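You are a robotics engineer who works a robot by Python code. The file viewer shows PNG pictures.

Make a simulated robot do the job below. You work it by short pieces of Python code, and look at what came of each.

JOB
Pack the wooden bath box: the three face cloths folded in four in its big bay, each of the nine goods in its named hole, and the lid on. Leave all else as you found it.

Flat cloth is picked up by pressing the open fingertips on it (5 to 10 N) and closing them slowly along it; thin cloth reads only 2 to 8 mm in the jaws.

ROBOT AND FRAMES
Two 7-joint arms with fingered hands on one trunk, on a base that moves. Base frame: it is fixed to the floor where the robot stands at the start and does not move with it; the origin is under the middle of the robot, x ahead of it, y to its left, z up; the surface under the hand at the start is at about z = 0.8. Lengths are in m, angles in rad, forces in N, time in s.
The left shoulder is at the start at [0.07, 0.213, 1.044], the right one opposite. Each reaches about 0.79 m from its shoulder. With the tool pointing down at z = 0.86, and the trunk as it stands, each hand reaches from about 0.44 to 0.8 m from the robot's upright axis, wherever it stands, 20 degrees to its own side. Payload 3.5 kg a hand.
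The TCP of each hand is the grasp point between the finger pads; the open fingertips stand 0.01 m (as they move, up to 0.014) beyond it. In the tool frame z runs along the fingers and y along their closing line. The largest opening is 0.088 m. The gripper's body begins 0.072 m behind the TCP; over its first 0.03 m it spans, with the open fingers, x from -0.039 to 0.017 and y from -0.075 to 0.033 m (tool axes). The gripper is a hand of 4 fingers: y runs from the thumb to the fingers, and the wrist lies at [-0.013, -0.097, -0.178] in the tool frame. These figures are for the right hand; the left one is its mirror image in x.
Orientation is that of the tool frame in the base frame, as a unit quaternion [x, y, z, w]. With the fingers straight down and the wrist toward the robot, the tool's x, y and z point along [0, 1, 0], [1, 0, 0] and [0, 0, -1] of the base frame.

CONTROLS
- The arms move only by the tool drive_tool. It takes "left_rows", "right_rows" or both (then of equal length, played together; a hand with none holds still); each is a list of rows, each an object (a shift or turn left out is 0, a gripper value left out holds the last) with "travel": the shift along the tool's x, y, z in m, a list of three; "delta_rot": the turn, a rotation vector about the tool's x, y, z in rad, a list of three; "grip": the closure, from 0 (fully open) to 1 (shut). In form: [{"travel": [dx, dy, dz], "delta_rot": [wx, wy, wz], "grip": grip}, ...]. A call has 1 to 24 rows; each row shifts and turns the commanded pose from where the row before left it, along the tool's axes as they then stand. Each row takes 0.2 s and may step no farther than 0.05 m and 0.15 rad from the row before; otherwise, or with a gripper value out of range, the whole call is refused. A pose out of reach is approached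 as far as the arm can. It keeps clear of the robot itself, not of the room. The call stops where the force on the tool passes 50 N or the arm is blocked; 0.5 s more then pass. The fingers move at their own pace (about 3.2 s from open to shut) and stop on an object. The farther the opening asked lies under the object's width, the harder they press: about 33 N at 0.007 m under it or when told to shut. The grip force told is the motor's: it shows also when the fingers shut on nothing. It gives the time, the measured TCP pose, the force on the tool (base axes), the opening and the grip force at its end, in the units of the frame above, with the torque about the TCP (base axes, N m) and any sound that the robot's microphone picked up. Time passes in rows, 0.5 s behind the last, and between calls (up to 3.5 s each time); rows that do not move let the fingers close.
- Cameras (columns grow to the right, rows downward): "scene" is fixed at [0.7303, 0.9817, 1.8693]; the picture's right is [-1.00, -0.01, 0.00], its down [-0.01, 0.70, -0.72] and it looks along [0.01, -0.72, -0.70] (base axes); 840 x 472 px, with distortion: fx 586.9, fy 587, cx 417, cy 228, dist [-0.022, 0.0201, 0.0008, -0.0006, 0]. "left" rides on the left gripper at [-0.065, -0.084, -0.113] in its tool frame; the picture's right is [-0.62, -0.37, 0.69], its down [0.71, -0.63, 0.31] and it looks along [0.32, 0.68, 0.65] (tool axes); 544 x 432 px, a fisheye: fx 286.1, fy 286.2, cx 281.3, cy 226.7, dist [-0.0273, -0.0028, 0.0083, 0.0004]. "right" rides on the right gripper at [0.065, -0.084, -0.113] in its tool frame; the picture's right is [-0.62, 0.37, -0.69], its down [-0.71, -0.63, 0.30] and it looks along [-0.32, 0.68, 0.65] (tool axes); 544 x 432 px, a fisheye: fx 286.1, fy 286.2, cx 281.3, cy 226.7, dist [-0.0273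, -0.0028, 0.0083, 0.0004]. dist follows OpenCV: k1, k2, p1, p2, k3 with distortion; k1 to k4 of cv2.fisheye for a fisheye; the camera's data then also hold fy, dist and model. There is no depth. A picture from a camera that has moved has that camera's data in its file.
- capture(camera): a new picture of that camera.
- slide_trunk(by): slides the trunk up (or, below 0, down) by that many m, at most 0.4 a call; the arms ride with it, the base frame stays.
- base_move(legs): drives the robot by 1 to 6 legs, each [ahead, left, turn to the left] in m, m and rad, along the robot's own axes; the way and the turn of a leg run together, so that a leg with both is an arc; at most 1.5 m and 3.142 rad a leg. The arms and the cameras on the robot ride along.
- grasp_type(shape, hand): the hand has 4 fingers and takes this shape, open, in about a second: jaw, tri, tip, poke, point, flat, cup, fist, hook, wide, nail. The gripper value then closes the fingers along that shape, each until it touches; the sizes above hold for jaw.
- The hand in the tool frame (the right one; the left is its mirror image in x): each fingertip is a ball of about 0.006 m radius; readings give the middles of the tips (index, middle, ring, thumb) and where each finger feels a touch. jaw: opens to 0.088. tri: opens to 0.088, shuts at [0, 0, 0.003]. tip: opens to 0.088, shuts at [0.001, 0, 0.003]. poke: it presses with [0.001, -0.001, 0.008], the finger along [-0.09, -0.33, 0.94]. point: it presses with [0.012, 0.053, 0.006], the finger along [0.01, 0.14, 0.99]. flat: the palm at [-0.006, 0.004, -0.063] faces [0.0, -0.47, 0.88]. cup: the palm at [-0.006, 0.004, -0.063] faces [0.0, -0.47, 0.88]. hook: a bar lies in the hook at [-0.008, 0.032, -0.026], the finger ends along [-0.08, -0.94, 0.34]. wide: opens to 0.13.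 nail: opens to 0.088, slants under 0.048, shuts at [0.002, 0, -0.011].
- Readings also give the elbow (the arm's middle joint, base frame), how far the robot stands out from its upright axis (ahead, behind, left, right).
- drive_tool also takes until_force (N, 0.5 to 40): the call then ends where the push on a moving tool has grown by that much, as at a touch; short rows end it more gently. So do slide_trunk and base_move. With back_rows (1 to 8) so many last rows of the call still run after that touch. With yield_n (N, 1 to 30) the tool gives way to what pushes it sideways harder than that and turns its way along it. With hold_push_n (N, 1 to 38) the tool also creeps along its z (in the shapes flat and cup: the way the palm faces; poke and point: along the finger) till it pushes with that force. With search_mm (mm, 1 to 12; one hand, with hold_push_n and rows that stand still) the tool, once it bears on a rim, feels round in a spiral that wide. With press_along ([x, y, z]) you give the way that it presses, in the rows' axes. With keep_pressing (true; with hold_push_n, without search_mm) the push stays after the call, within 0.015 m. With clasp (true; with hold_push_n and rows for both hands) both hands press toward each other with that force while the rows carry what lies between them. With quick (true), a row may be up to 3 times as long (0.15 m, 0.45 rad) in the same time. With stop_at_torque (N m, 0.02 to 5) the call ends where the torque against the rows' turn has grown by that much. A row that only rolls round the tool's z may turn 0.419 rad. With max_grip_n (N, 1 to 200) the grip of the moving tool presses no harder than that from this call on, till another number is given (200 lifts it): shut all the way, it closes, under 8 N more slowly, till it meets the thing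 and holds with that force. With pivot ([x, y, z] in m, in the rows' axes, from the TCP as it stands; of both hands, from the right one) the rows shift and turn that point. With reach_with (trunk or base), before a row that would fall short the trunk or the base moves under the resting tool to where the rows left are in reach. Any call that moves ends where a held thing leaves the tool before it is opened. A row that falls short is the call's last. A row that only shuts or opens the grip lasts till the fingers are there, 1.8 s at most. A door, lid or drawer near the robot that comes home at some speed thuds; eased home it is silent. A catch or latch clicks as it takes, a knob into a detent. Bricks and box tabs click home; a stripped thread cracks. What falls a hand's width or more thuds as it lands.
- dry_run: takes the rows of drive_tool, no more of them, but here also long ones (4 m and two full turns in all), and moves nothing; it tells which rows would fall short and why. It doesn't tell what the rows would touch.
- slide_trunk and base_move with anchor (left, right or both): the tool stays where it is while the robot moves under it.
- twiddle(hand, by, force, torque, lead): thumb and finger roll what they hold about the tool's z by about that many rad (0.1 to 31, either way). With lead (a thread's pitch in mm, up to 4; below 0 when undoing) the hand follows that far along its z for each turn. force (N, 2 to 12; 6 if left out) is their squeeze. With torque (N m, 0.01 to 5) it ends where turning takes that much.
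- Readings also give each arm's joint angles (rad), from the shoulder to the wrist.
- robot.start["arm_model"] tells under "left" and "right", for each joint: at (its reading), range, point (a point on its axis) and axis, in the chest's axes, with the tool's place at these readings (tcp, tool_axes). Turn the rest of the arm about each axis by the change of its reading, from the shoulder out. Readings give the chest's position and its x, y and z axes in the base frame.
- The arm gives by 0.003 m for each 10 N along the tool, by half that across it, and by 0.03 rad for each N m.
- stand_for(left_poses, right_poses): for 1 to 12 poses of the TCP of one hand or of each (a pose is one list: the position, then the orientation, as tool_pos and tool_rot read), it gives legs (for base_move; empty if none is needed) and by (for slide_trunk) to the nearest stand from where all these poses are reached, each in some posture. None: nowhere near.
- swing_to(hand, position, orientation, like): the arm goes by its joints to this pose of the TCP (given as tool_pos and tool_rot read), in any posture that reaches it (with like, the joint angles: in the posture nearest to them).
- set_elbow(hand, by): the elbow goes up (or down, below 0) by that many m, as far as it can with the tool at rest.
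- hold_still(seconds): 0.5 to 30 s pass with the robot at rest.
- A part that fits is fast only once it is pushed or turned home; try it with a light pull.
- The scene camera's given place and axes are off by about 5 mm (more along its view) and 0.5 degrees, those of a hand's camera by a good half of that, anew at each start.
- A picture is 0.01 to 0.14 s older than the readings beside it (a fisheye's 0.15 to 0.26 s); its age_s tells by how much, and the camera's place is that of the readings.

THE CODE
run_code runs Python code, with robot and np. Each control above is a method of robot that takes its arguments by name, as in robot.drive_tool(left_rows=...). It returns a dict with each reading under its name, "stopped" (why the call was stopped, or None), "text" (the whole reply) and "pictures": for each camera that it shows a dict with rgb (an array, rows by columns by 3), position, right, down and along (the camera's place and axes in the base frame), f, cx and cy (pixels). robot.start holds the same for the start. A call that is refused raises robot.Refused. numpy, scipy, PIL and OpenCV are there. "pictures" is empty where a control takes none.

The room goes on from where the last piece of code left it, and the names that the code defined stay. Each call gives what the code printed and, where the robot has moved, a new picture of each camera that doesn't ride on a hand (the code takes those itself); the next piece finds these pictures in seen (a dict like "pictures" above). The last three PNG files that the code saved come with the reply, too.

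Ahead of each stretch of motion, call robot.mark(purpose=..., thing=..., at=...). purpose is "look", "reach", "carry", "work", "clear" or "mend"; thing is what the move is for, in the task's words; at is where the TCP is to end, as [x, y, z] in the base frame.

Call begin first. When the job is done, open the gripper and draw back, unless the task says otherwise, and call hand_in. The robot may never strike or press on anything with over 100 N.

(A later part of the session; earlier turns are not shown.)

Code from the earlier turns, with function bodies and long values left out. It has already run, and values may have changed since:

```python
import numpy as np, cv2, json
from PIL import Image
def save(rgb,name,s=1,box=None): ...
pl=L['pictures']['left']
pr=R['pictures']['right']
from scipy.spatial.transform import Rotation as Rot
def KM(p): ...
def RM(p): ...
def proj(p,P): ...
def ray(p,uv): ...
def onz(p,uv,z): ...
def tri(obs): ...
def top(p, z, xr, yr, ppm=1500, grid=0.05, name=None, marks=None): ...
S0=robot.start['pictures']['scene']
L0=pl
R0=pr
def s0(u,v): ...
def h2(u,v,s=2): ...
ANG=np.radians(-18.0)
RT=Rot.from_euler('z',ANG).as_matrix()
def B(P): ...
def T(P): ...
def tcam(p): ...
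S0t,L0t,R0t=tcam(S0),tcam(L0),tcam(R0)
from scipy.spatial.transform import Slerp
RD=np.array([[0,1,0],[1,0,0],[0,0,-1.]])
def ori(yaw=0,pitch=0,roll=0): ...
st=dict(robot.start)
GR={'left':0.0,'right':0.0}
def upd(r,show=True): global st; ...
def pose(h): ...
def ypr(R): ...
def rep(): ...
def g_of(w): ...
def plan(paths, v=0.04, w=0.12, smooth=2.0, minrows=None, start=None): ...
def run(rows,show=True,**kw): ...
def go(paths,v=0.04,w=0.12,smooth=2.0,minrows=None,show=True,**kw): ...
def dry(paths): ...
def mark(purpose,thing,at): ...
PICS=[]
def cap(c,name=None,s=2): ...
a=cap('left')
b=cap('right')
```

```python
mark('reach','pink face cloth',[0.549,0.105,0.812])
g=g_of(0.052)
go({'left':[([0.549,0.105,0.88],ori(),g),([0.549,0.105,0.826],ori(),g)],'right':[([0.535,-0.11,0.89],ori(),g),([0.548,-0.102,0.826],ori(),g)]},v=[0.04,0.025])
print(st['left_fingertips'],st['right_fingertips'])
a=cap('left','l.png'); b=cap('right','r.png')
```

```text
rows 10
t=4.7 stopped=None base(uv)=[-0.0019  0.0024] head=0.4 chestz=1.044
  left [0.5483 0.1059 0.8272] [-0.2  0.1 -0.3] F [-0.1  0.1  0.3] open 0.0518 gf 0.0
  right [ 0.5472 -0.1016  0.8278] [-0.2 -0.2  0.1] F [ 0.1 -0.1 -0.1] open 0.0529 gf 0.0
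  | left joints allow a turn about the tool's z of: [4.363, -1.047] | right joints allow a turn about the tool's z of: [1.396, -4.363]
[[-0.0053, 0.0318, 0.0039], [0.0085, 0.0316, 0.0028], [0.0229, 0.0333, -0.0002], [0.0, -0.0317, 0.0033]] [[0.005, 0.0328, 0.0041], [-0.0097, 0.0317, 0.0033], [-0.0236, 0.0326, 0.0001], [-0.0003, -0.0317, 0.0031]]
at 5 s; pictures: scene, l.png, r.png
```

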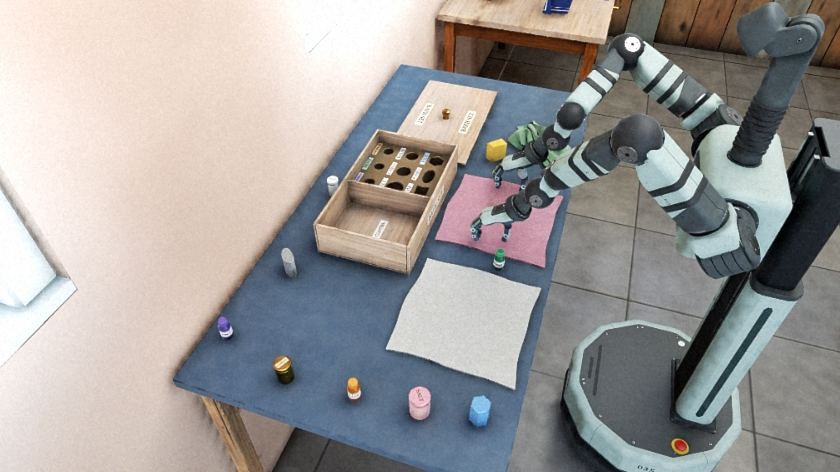

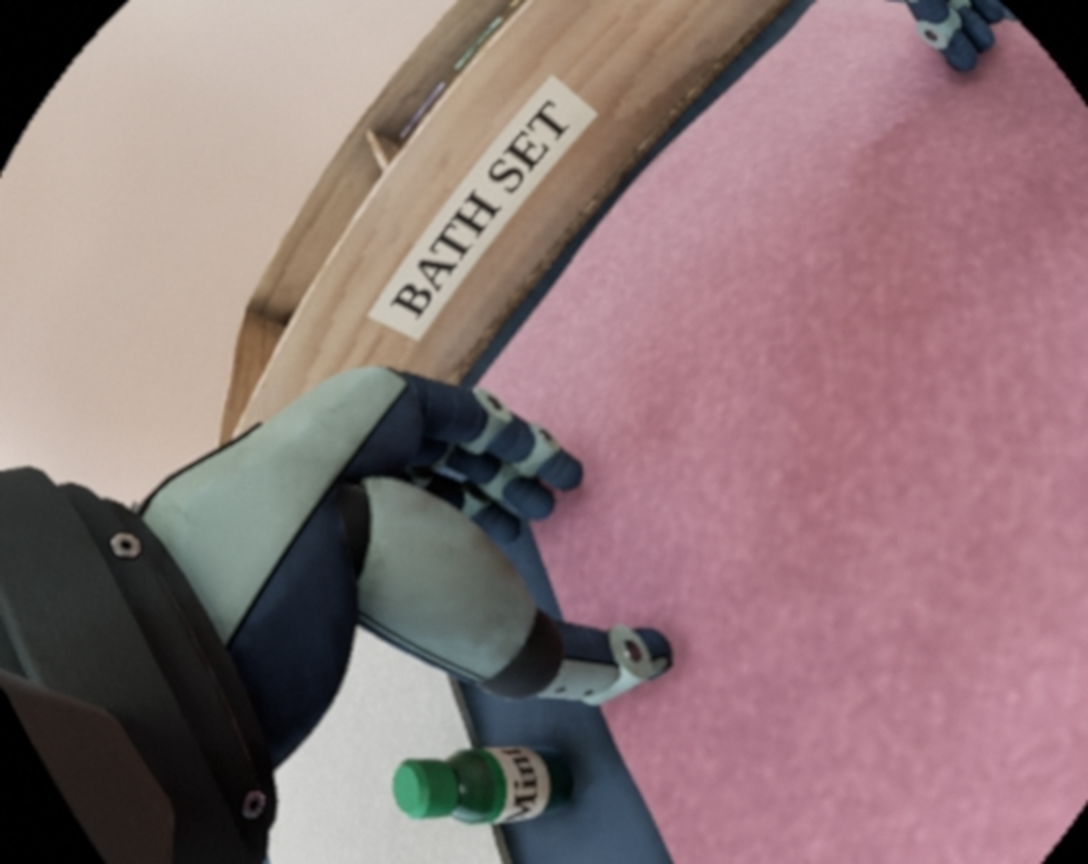

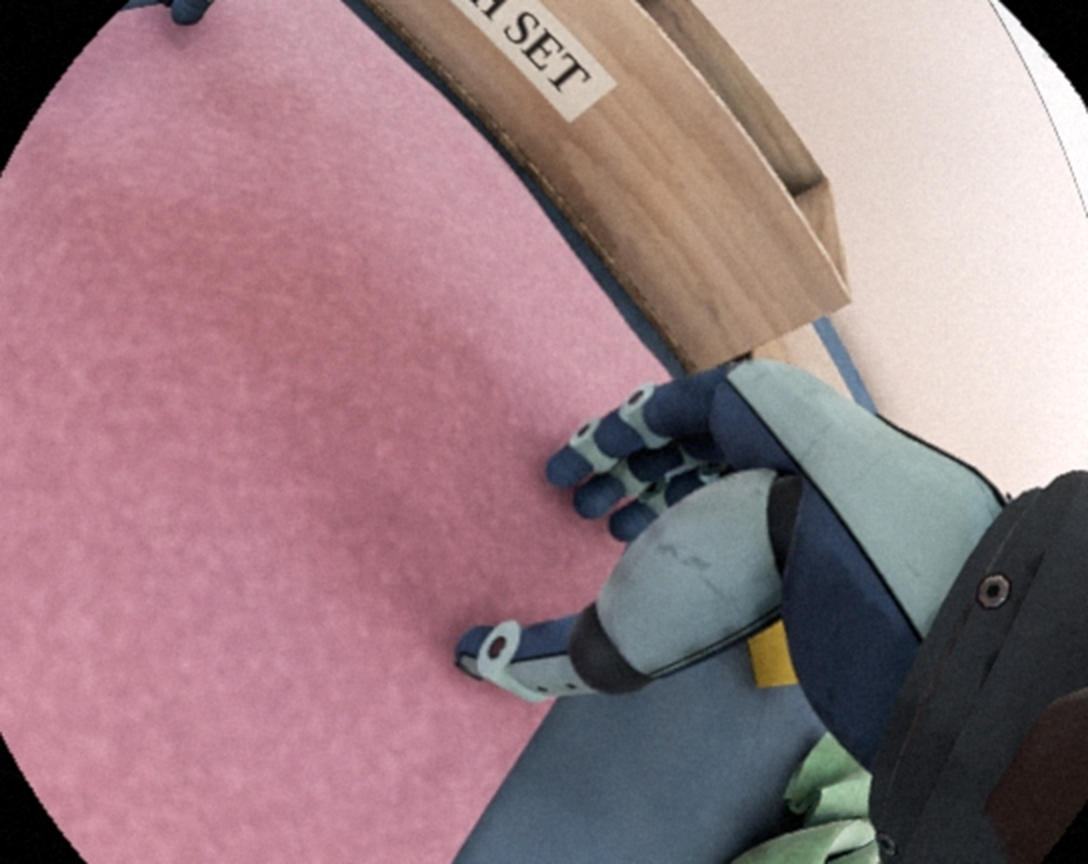

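```python
def pinch(hs,F=7,nwait=8,nclose=12,nhold=3,**kw):
    rows={}
    for h in hs:
        g0=GR[h]
        rows[h+'_rows']=[{'grip':g0}]*nwait+[{'grip':float(g0+(1-g0)*(i+1)/nclose)} for i in range(nclose)]+[{'grip':1.0}]*nhold
    return run(rows,hold_push_n=F,**kw)
r=pinch(['left','right'])
print(st['left_fingertips'],st['right_fingertips'])
a=cap('left','l.png'); b=cap('right','r.png')
```

```text
rows 23
t=12.1 stopped=None base(uv)=[-0.0019  0.0024] head=0.4 chestz=1.044
  left [0.5496 0.1055 0.809 ] [-0.2  0.5 -0.3] F [1.2 0.9 7. ] open 0.0078 gf 33.0
  right [ 0.5477 -0.1009  0.8175] [-0.2  0.1  0.3] F [0.8 0.1 7.3] open 0.007 gf 33.4
  | left_mean force: [0.45, -0.01, 5.36] | right_mean force: [0.49, -0.17, 6.01] | left joints allow a turn about the tool's z of: [4.363, -1.047] | right joints allow a turn about the tool's z of: [1.396, -4.363]
[[-0.0068, 0.0101, 0.0031], [0.0085, 0.0113, 0.0018], [0.0237, 0.0049, 0.0007], [-0.0016, -0.0035, -0.0003]] [[0.0049, 0.0107, 0.0029], [-0.0111, 0.009, 0.0018], [-0.0228, 0.0042, -0.0002], [0.0006, -0.0039, 0.0002]]
at 12 s; pictures: scene, l.png, r.png
```

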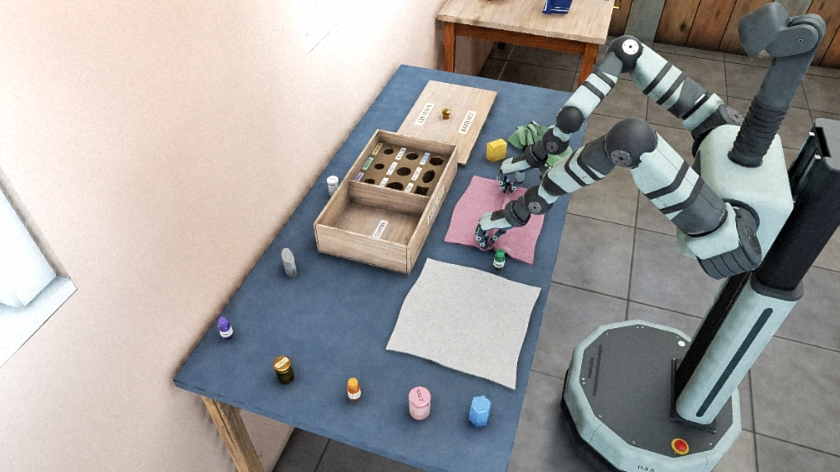

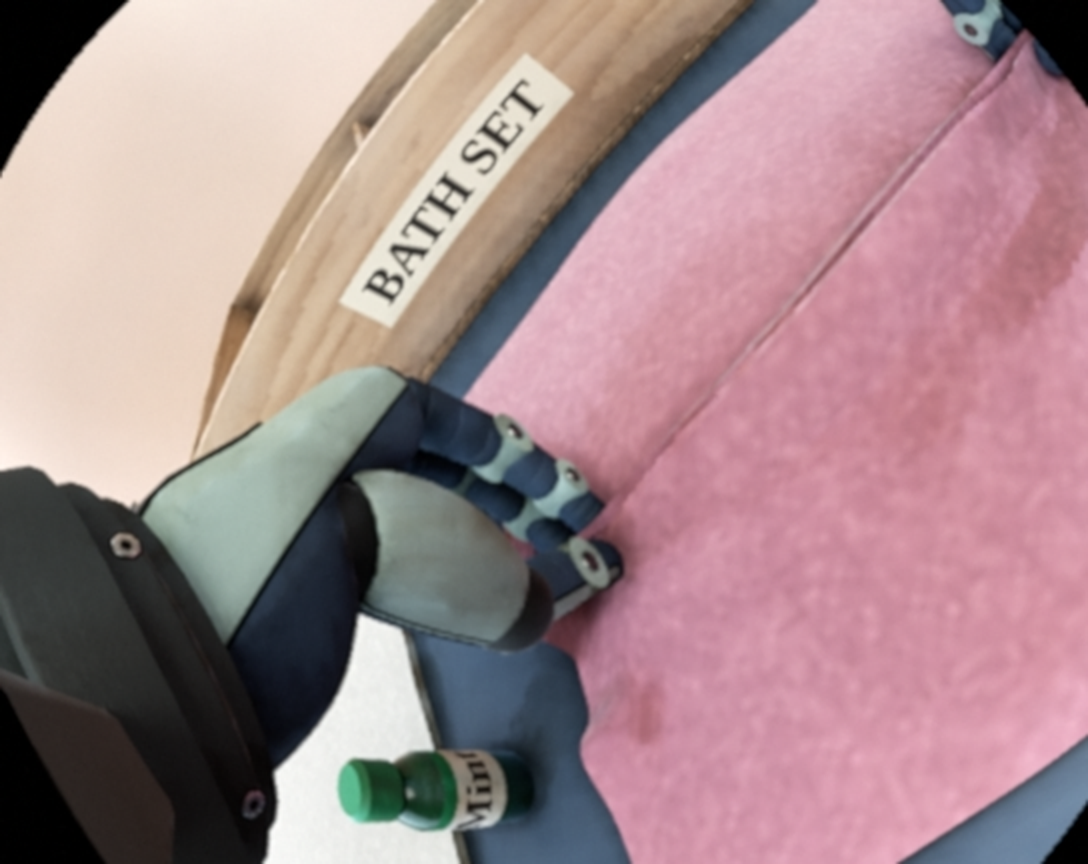

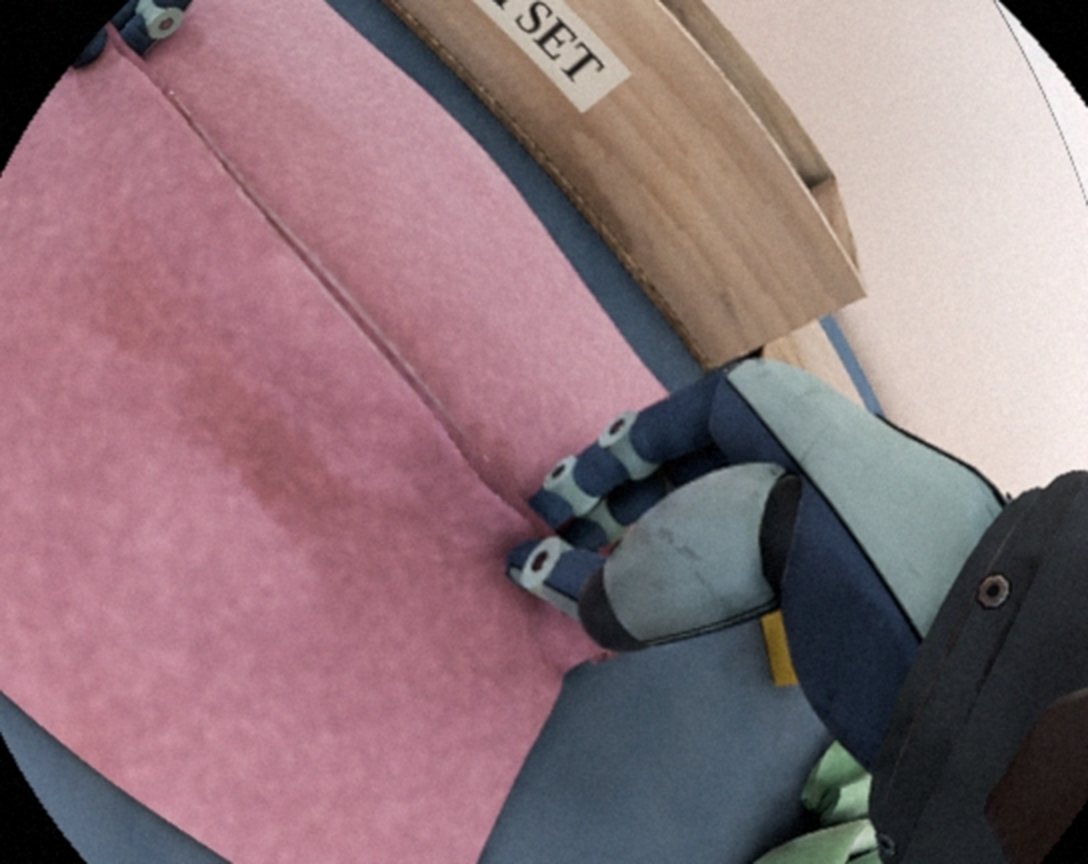

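```python
DZ={'left':-0.004,'right':0.004}
mark('work','pink face cloth',[0.45,0.09,0.965])
go({'left':[([0.549,0.10,0.90],ori()),([0.52,0.092,0.96],ori()),([0.45,0.09,0.965],ori(0,-8))],
    'right':[([0.548,-0.106,0.908],ori()),([0.519,-0.114,0.968],ori()),([0.449,-0.116,0.973],ori(0,-8))]},v=0.025)
a=cap('left','l.png'); b=cap('right','r.png'); s=cap('scene'); save(s['rgb'],'s.png',4,(420,110,640,300))
```

```text
rows 12
t=15.0 stopped=None base(uv)=[-0.0019  0.0024] head=0.4 chestz=1.044
  left [0.4494 0.0887 0.9607] [ 0.3 -8.5  0.6] F [0.2 0.1 0. ] open 0.0033 gf 32.9
  right [ 0.4493 -0.1167  0.9689] [ 0.1 -8.1 -0. ] F [ 0.1  0.6 -0.4] open 0.0037 gf 32.7
  | left joints allow a turn about the tool's z of: [4.189, -0.873] | right joints allow a turn about the tool's z of: [1.222, -4.014]
at 16 s; pictures: scene, l.png, r.png, s.png
```

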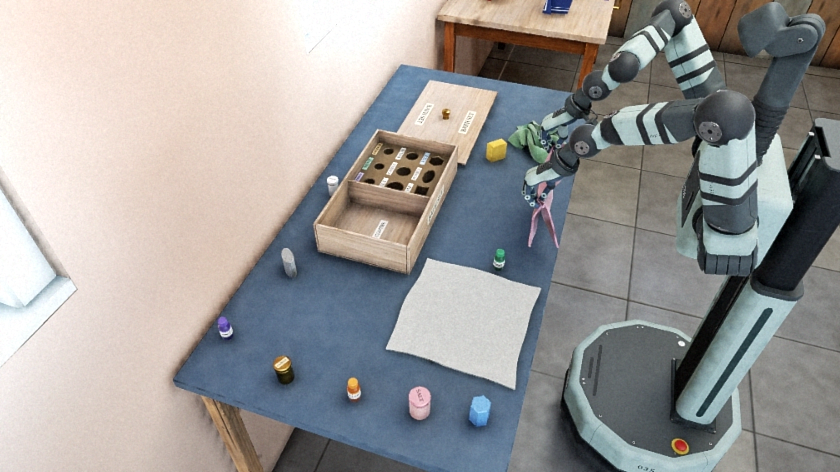

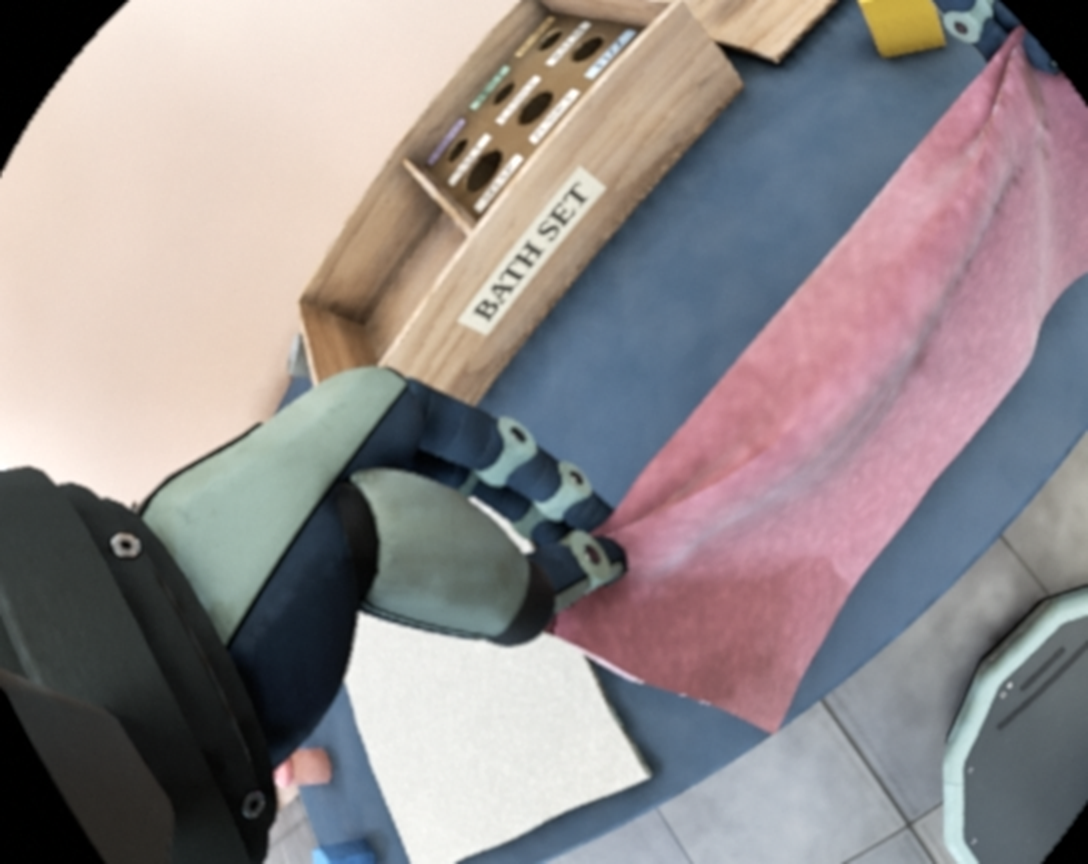

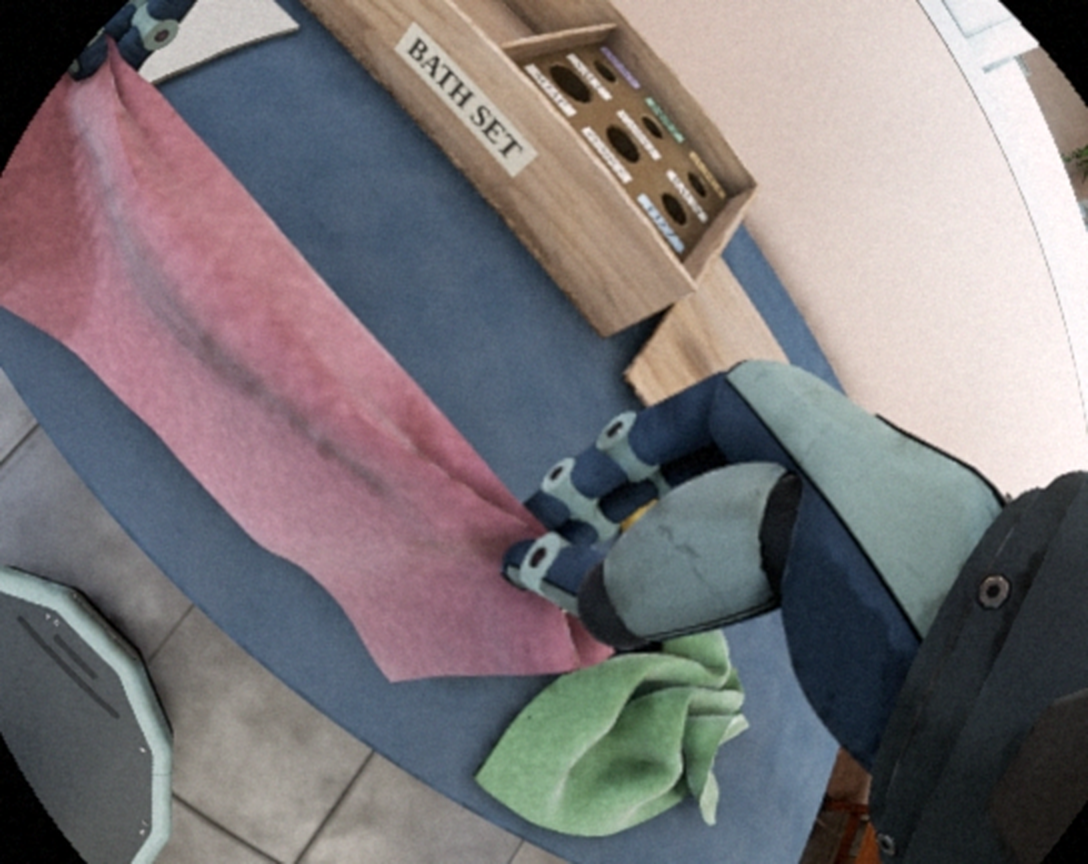

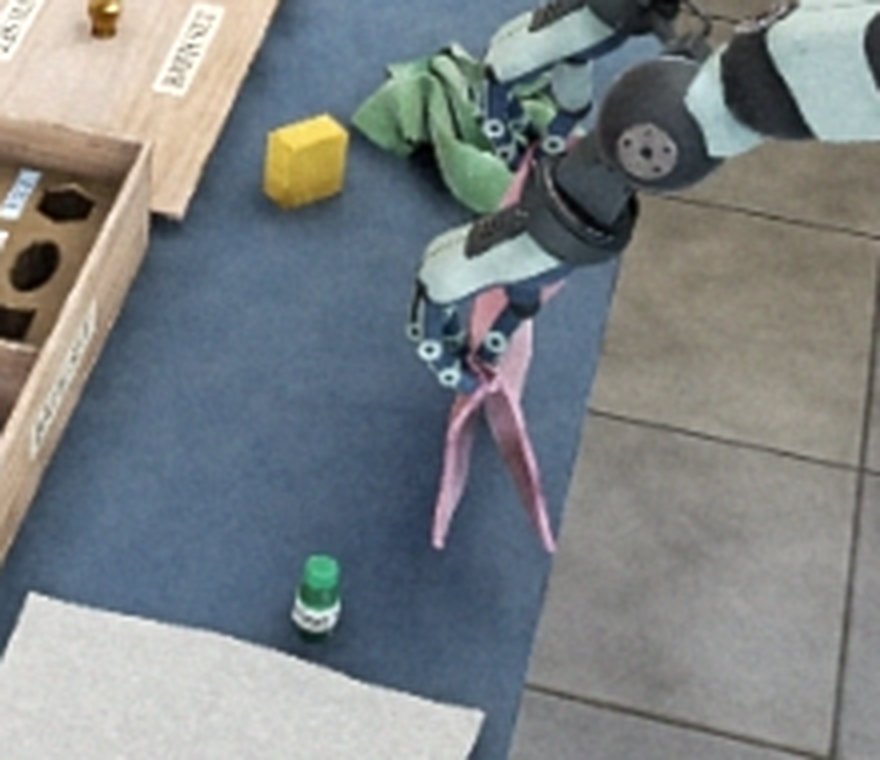

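```python
def two(wps,vl,vr,du=0.0):
    return {'left':[([u,vl,z+DZ['left']],ori(0,p),g) for u,z,p,g in wps],'right':[([u+du,vr,z+DZ['right']],ori(0,p),g) for u,z,p,g in wps]}
mark('work','pink face cloth',[0.615,0.088,0.826])
P=two([(0.44,0.945,-30,None),(0.47,0.905,-32,None),(0.545,0.85,-32,None),(0.615,0.83,-32,None)],0.088,-0.118)
dry(P)
go(P,v=0.022)
a=cap('left','l.png'); b=cap('right','r.png'); s=cap('scene'); save(s['rgb'],'s.png',4,(420,110,640,300))
```

```text
every row is in reach
left fingertips at the last pose, as now bent (base frame): [[0.617, -0.115, 0.818], [0.62, -0.103, 0.819], [0.621, -0.086, 0.824], [0.608, -0.109, 0.827]]
right fingertips at the last pose, as now bent (base frame): [[0.556, -0.3, 0.826], [0.551, -0.31, 0.827], [0.543, -0.325, 0.832], [0.544, -0.299, 0.835]]
rows 15
t=20.1 stopped=None base(uv)=[-0.0019  0.0024] head=0.4 chestz=1.044
  left [0.6163 0.0866 0.8272] [ -0.5 -31.7  -0.5] F [-0.1  0.3 -0.1] open 0.0019 gf 32.7
  right [ 0.6145 -0.1179  0.8336] [ -0.1 -32.1  -0.1] F [ 0.7  0.5 -0.4] open 0.003 gf 32.7
  | left joints allow a turn about the tool's z of: [0.698, -0.524] | right joints allow a turn about the tool's z of: [0.698, -0.873]
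at 20 s; pictures: scene, l.png, r.png, s.png
```

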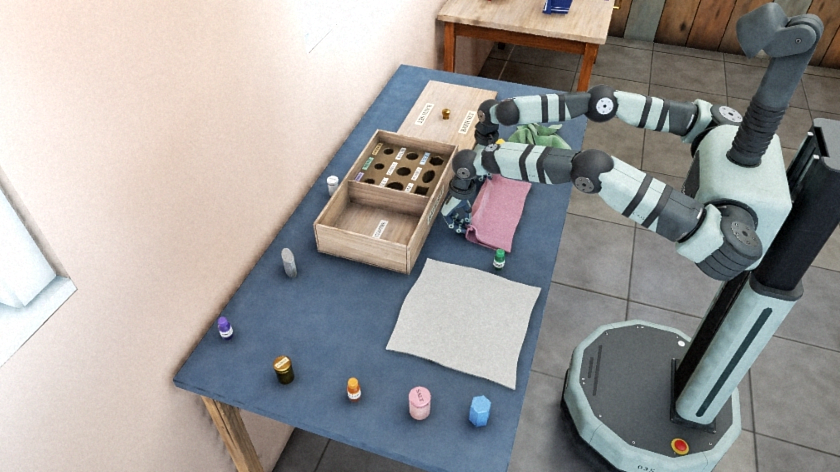

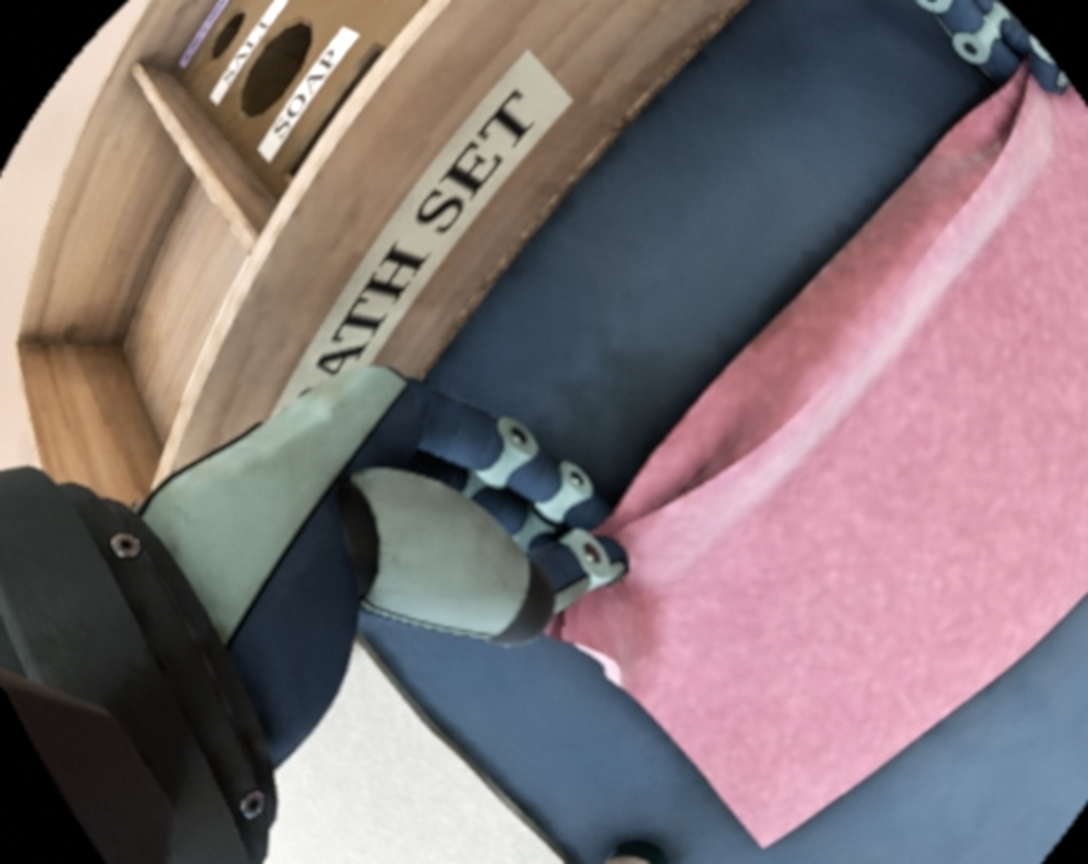

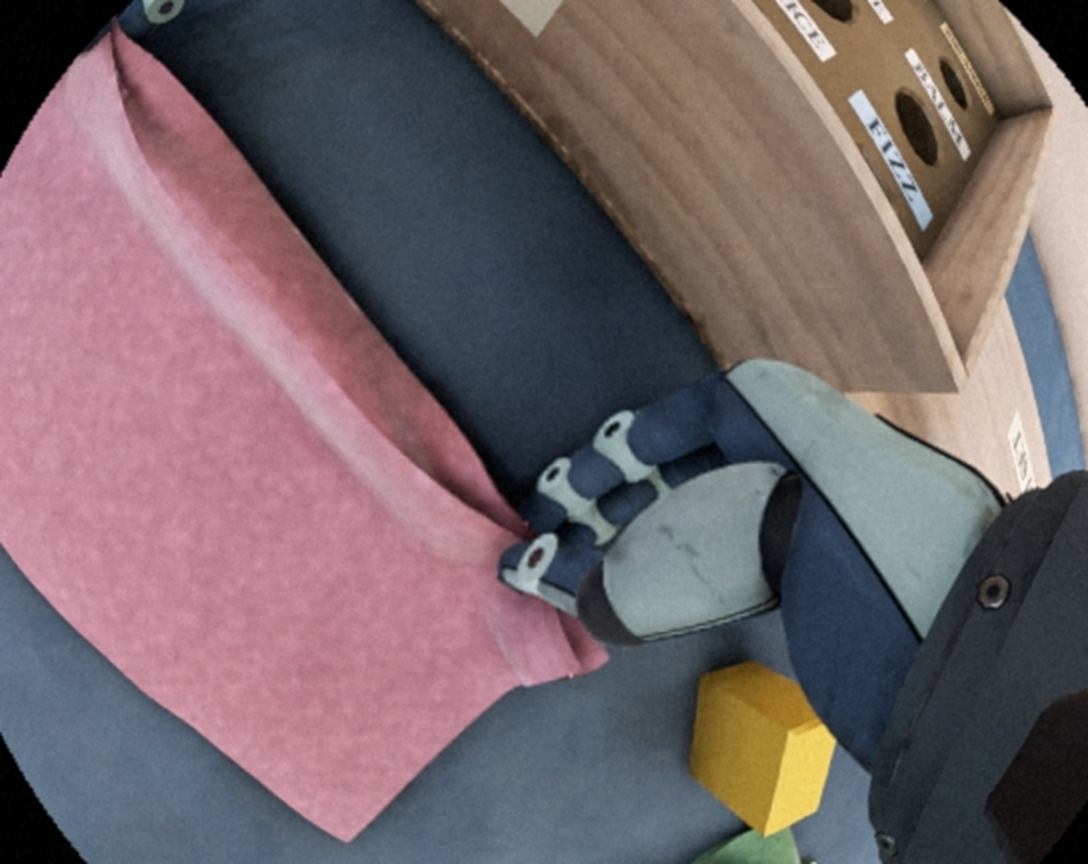

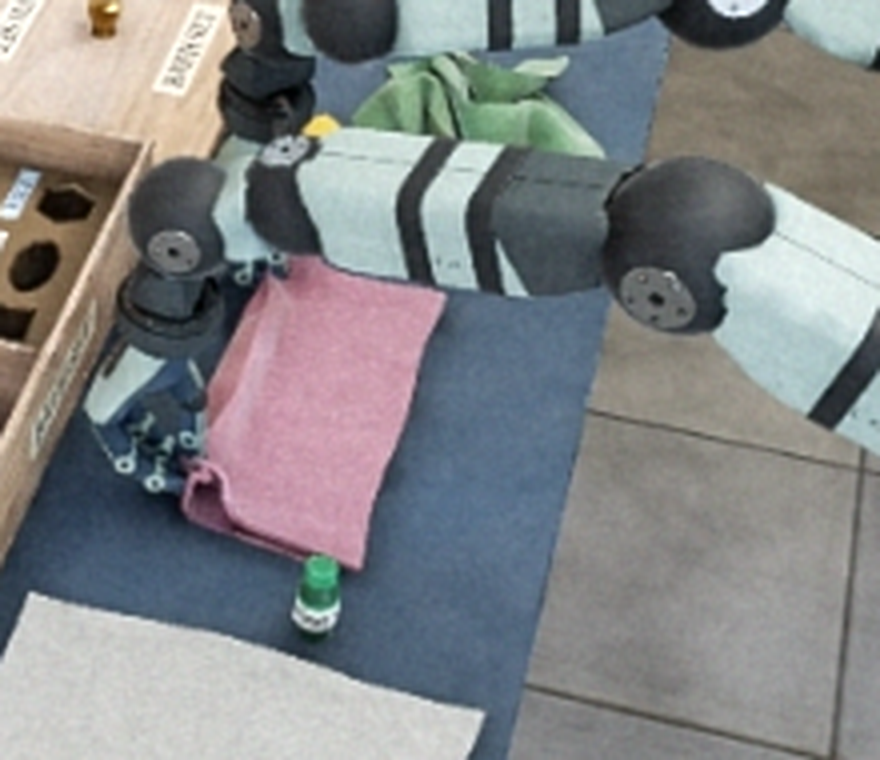

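```python
mark('clear','pink face cloth',[0.60,0.11,0.93])
g=g_of(0.04)
P={'left':[([0.618,0.088,0.826],ori(0,-30),g),([0.63,0.09,0.88],ori(0,-20),g),([0.58,0.14,0.95],ori(0,0),g)],
   'right':[([0.618,-0.118,0.834],ori(0,-30),g),([0.63,-0.118,0.888],ori(0,-20),g),([0.57,-0.11,0.93],ori(20,0),g)]}
go(P,v=0.03,minrows=[7,2,2],smooth=1.5)
a=cap('left','l.png'); b=cap('right'); s=cap('scene'); save(s['rgb'],'s.png',4,(420,110,640,300))
top(b,0.808,(0.38,0.72),(-0.3,0.22),2000,name='t.png')
```

```text
rows 15
t=24.2 stopped=None base(uv)=[-0.0019  0.0024] head=0.4 chestz=1.045
  left [0.5796 0.1402 0.9498] [ 0.  -0.4  0.3] F [0.1 0.  0.1] open 0.0385 gf 0.0
  right [ 0.5704 -0.1098  0.9296] [19.9 -0.  -0.3] F [ 0.1  0.  -0.5] open 0.0392 gf 0.0
  | left joints allow a turn about the tool's z of: [1.745, -0.873] | right joints allow a turn about the tool's z of: [1.396, -2.094]
at 24 s; pictures: scene, l.png, s.png, t.png
```

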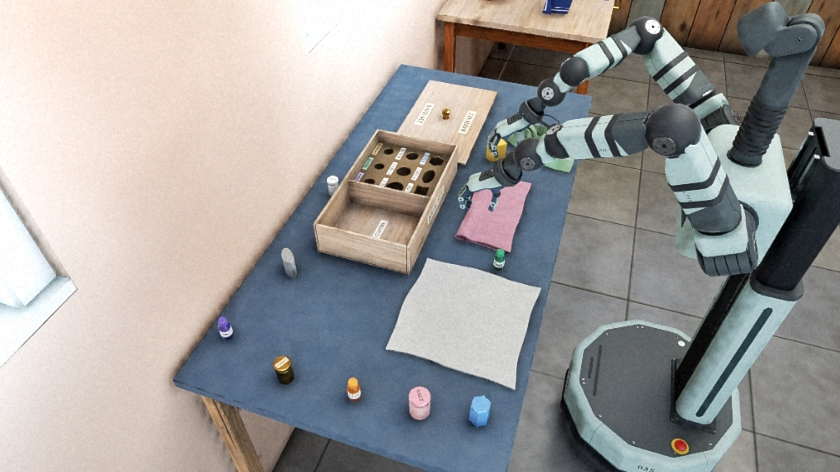

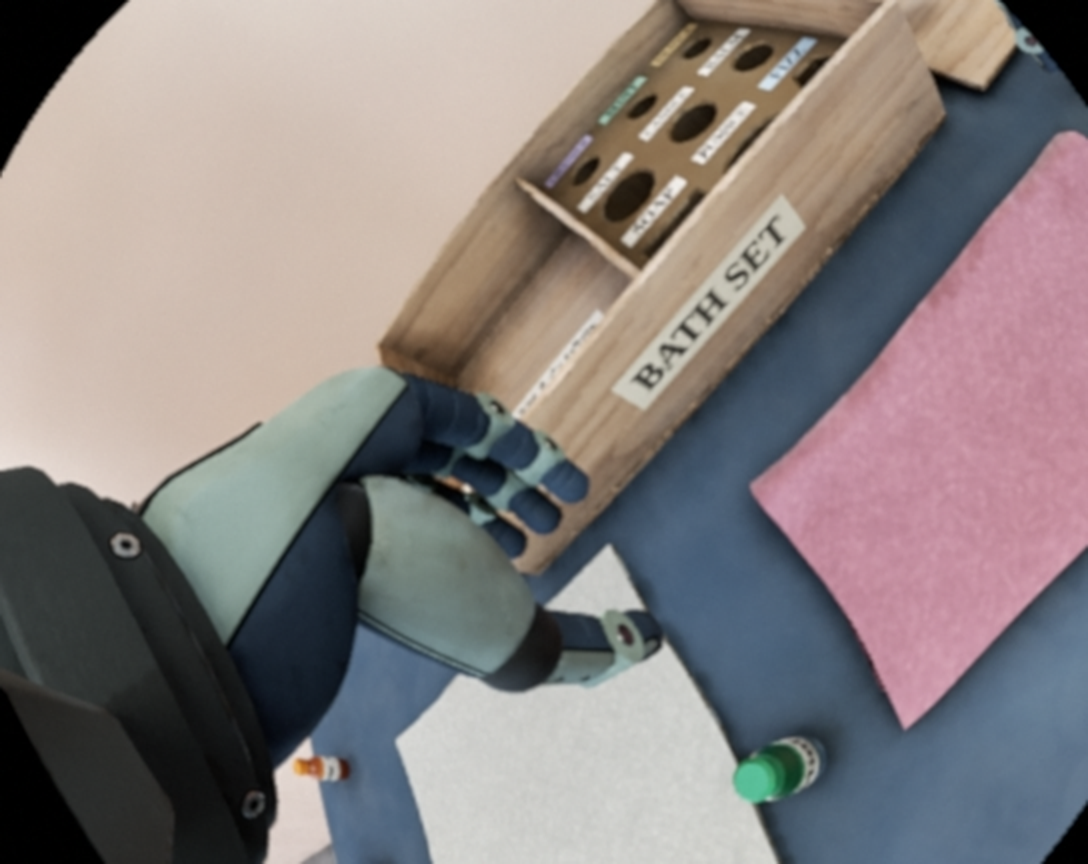

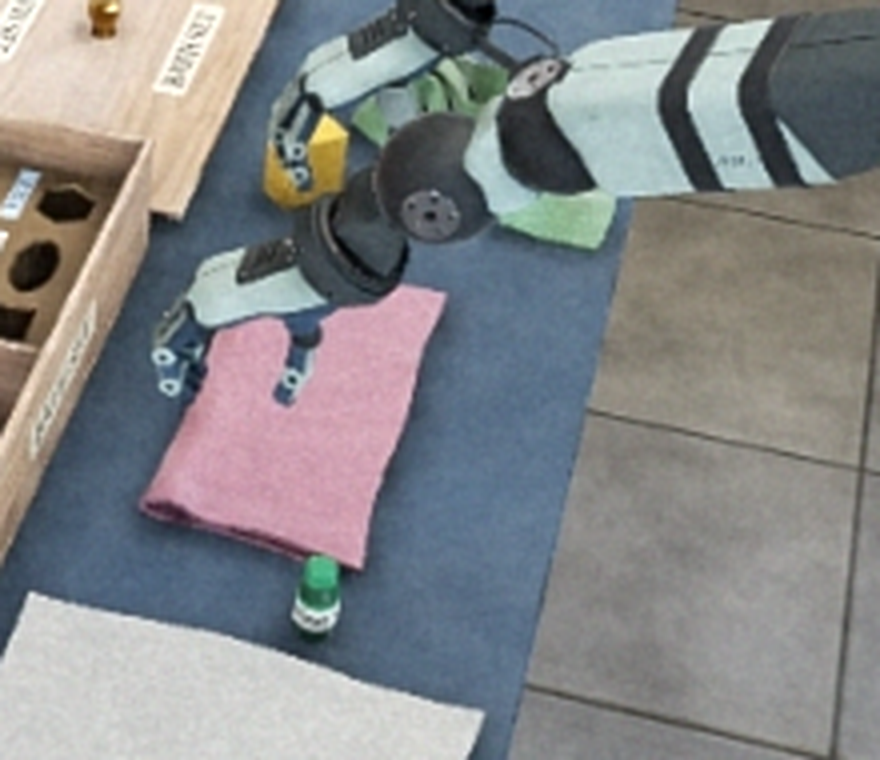

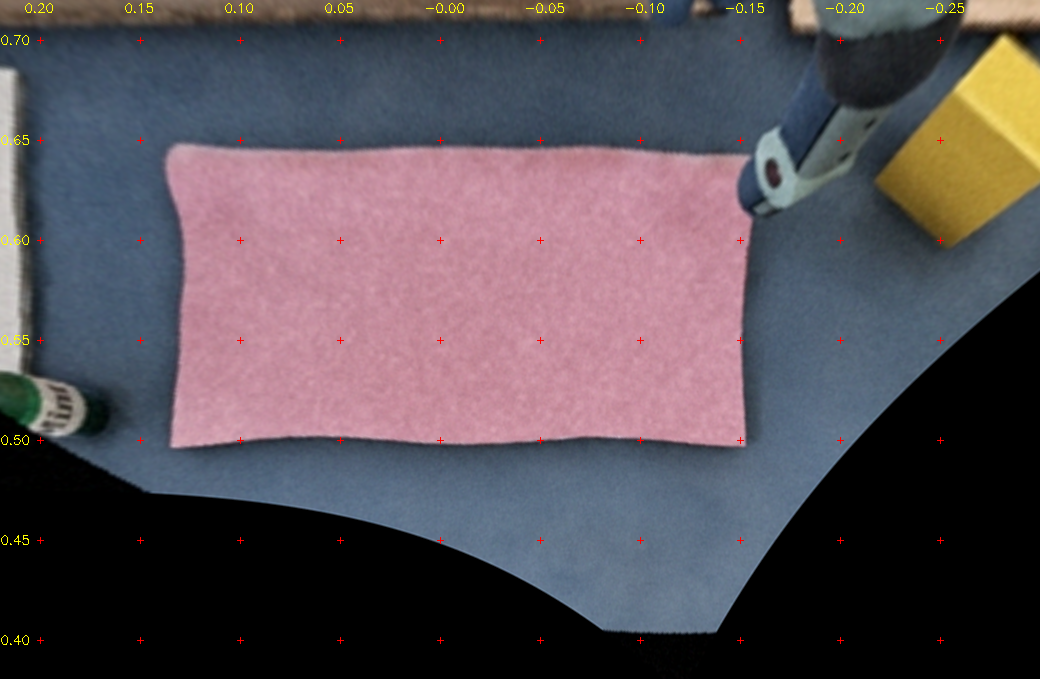

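```python
def overlay(p,lines,name,s=3,box=None,pts=None):
    im=Image.fromarray(p['rgb'].astype(np.uint8))
    if box is None: box=(0,0,im.width,im.height)
    im=im.crop(box); im=np.array(im.resize((int(im.width*s),int(im.height*s)),Image.LANCZOS))
    f=lambda uv:(uv-np.array(box[:2])+.5)*s-.5
    for L_,c in lines:
        L_=np.asarray(L_,float); D=np.concatenate([np.linspace(L_[i],L_[i+1],10) for i in range(len(L_)-1)])
        cv2.polylines(im,[np.round(f(proj(p,D))*16).astype(np.int32)],False,c,1,cv2.LINE_AA,4)
    if pts is not None:
        for q in pts: cv2.circle(im,tuple(int(round(a)) for a in f(proj(p,q))),3,(255,0,0),1)
    if name: Image.fromarray(im).save(name)
    return im
ls=[]
for z,c in [(0.8,(255,0,0)),(0.9,(0,255,0)),(1.044,(0,0,255))]:
    for u in [0.1,0.15]: ls.append(([[u,-0.1,z],[u,0.1,z]],c))
    ls.append(([[-0.1,0.1,z],[0.15,0.1,z]],c))
overlay(s,ls,'s.png',3,(560,60,840,440))
dry({'left':[([0.565,-0.01,0.86],ori(-90)),([0.565,-0.01,0.812],ori(-90)),([0.565,0.0,1.0],ori(-90)),([0.55,0.17,1.02],ori(0,-20))]})
def P7(p,R): return [float(a) for a in np.r_[B(p),(Rot.from_matrix(RT)*R).as_quat()]]
r=robot.stand_for(left_poses=[P7([0.885,0.175,0.83],ori(0,-20)),P7([0.72,0.175,1.0],ori(0,-30))]); print(r['text'])
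```

```text
every row is in reach
left fingertips at the last pose, as now bent (base frame): [[0.596, -0.02, 1.008], [0.601, -0.007, 1.008], [0.606, 0.006, 1.011], [0.55, 0.0, 1.026]]
legs: [[0.375, 0.0, 0.0]]
by: 0.0
at 24 s; pictures: scene, s.png
```

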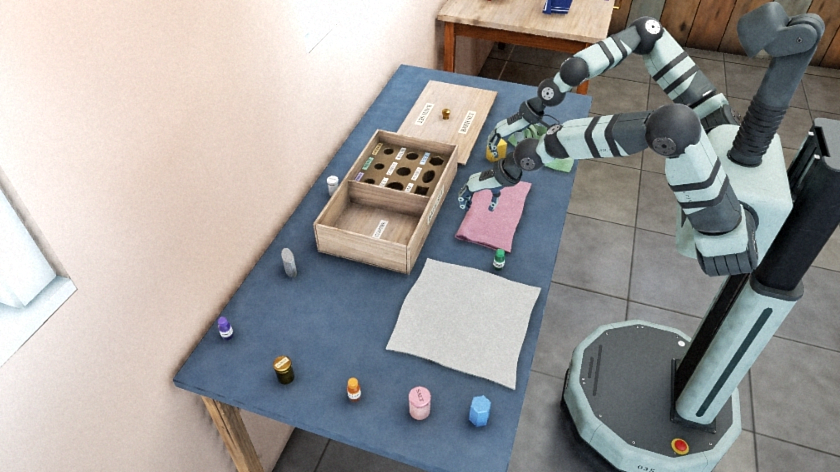

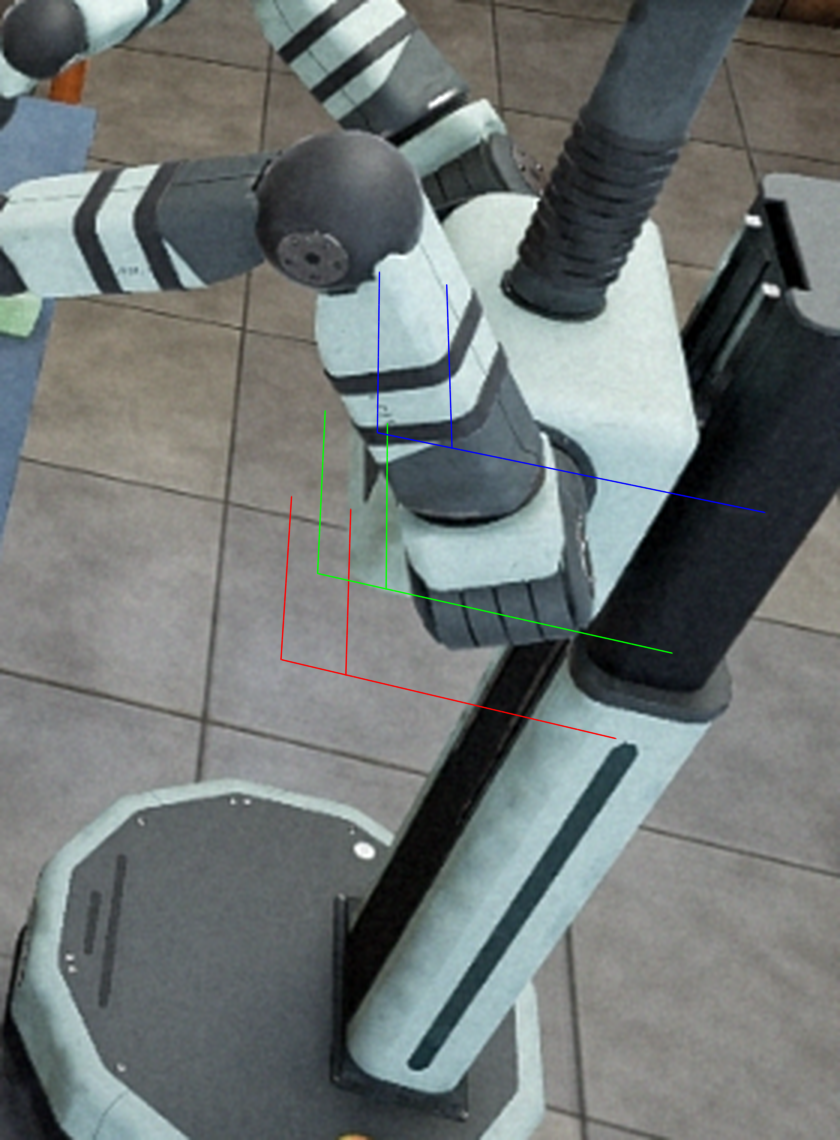

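```python
mark('reach','pink face cloth',[0.565,-0.008,0.815])
g=g_of(0.06)
go({'left':[([0.565,0.0,0.90],ori(-80),g),([0.565,-0.008,0.832],ori(-90),g)],
    'right':[([0.52,-0.19,0.98],ori(5),g_of(0.052)),([0.51,-0.2,0.985],ori(0),g_of(0.052))]},v=[0.04,0.025],w=0.13)
r=pinch(['left'],F=8)
print(st['left_fingertips'])
a=cap('left','l.png'); b=cap('right','r.png'); s=cap('scene'); save(s['rgb'],'s.png',4,(420,110,640,300))
```

```text
rows 16
t=28.6 stopped=None base(uv)=[-0.0019  0.0024] head=0.4 chestz=1.045
  left [ 0.5662 -0.0083  0.8326] [-89.6   0.3   0.1] F [-0.1  0.1  0.3] open 0.0603 gf 0.0
  right [ 0.5103 -0.2     0.9846] [ 0.4 -0.2  0.1] F [ 0.   0.  -0.4] open 0.0507 gf 0.1
  | left joints allow a turn about the tool's z of: [0.698, -1.745] | right joints allow a turn about the tool's z of: [1.745, -4.189]
rows 23
t=34.9 stopped=None base(uv)=[-0.0019  0.0024] head=0.4 chestz=1.045
  left [ 0.5669 -0.0097  0.8121] [-89.8   0.3   0.4] F [-0.2 -0.3  9. ] open 0.0089 gf 32.8
  right [ 0.5092 -0.2     0.9847] [-0.1 -0.2  0.3] F [ 0.1  0.  -0.2] open 0.0507 gf 0.0
  | left_mean force: [-0.15, -0.3, 5.91] | right_mean force: [0.11, -0.02, -0.24] | left joints allow a turn about the tool's z of: [0.524, -1.745]
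[[-0.0047, 0.0123, 0.0033], [0.0103, 0.0108, 0.0031], [0.0237, 0.0087, 0.0007], [0.0003, -0.0059, 0.0013]]
at 35 s; pictures: scene, l.png, r.png, s.png
```

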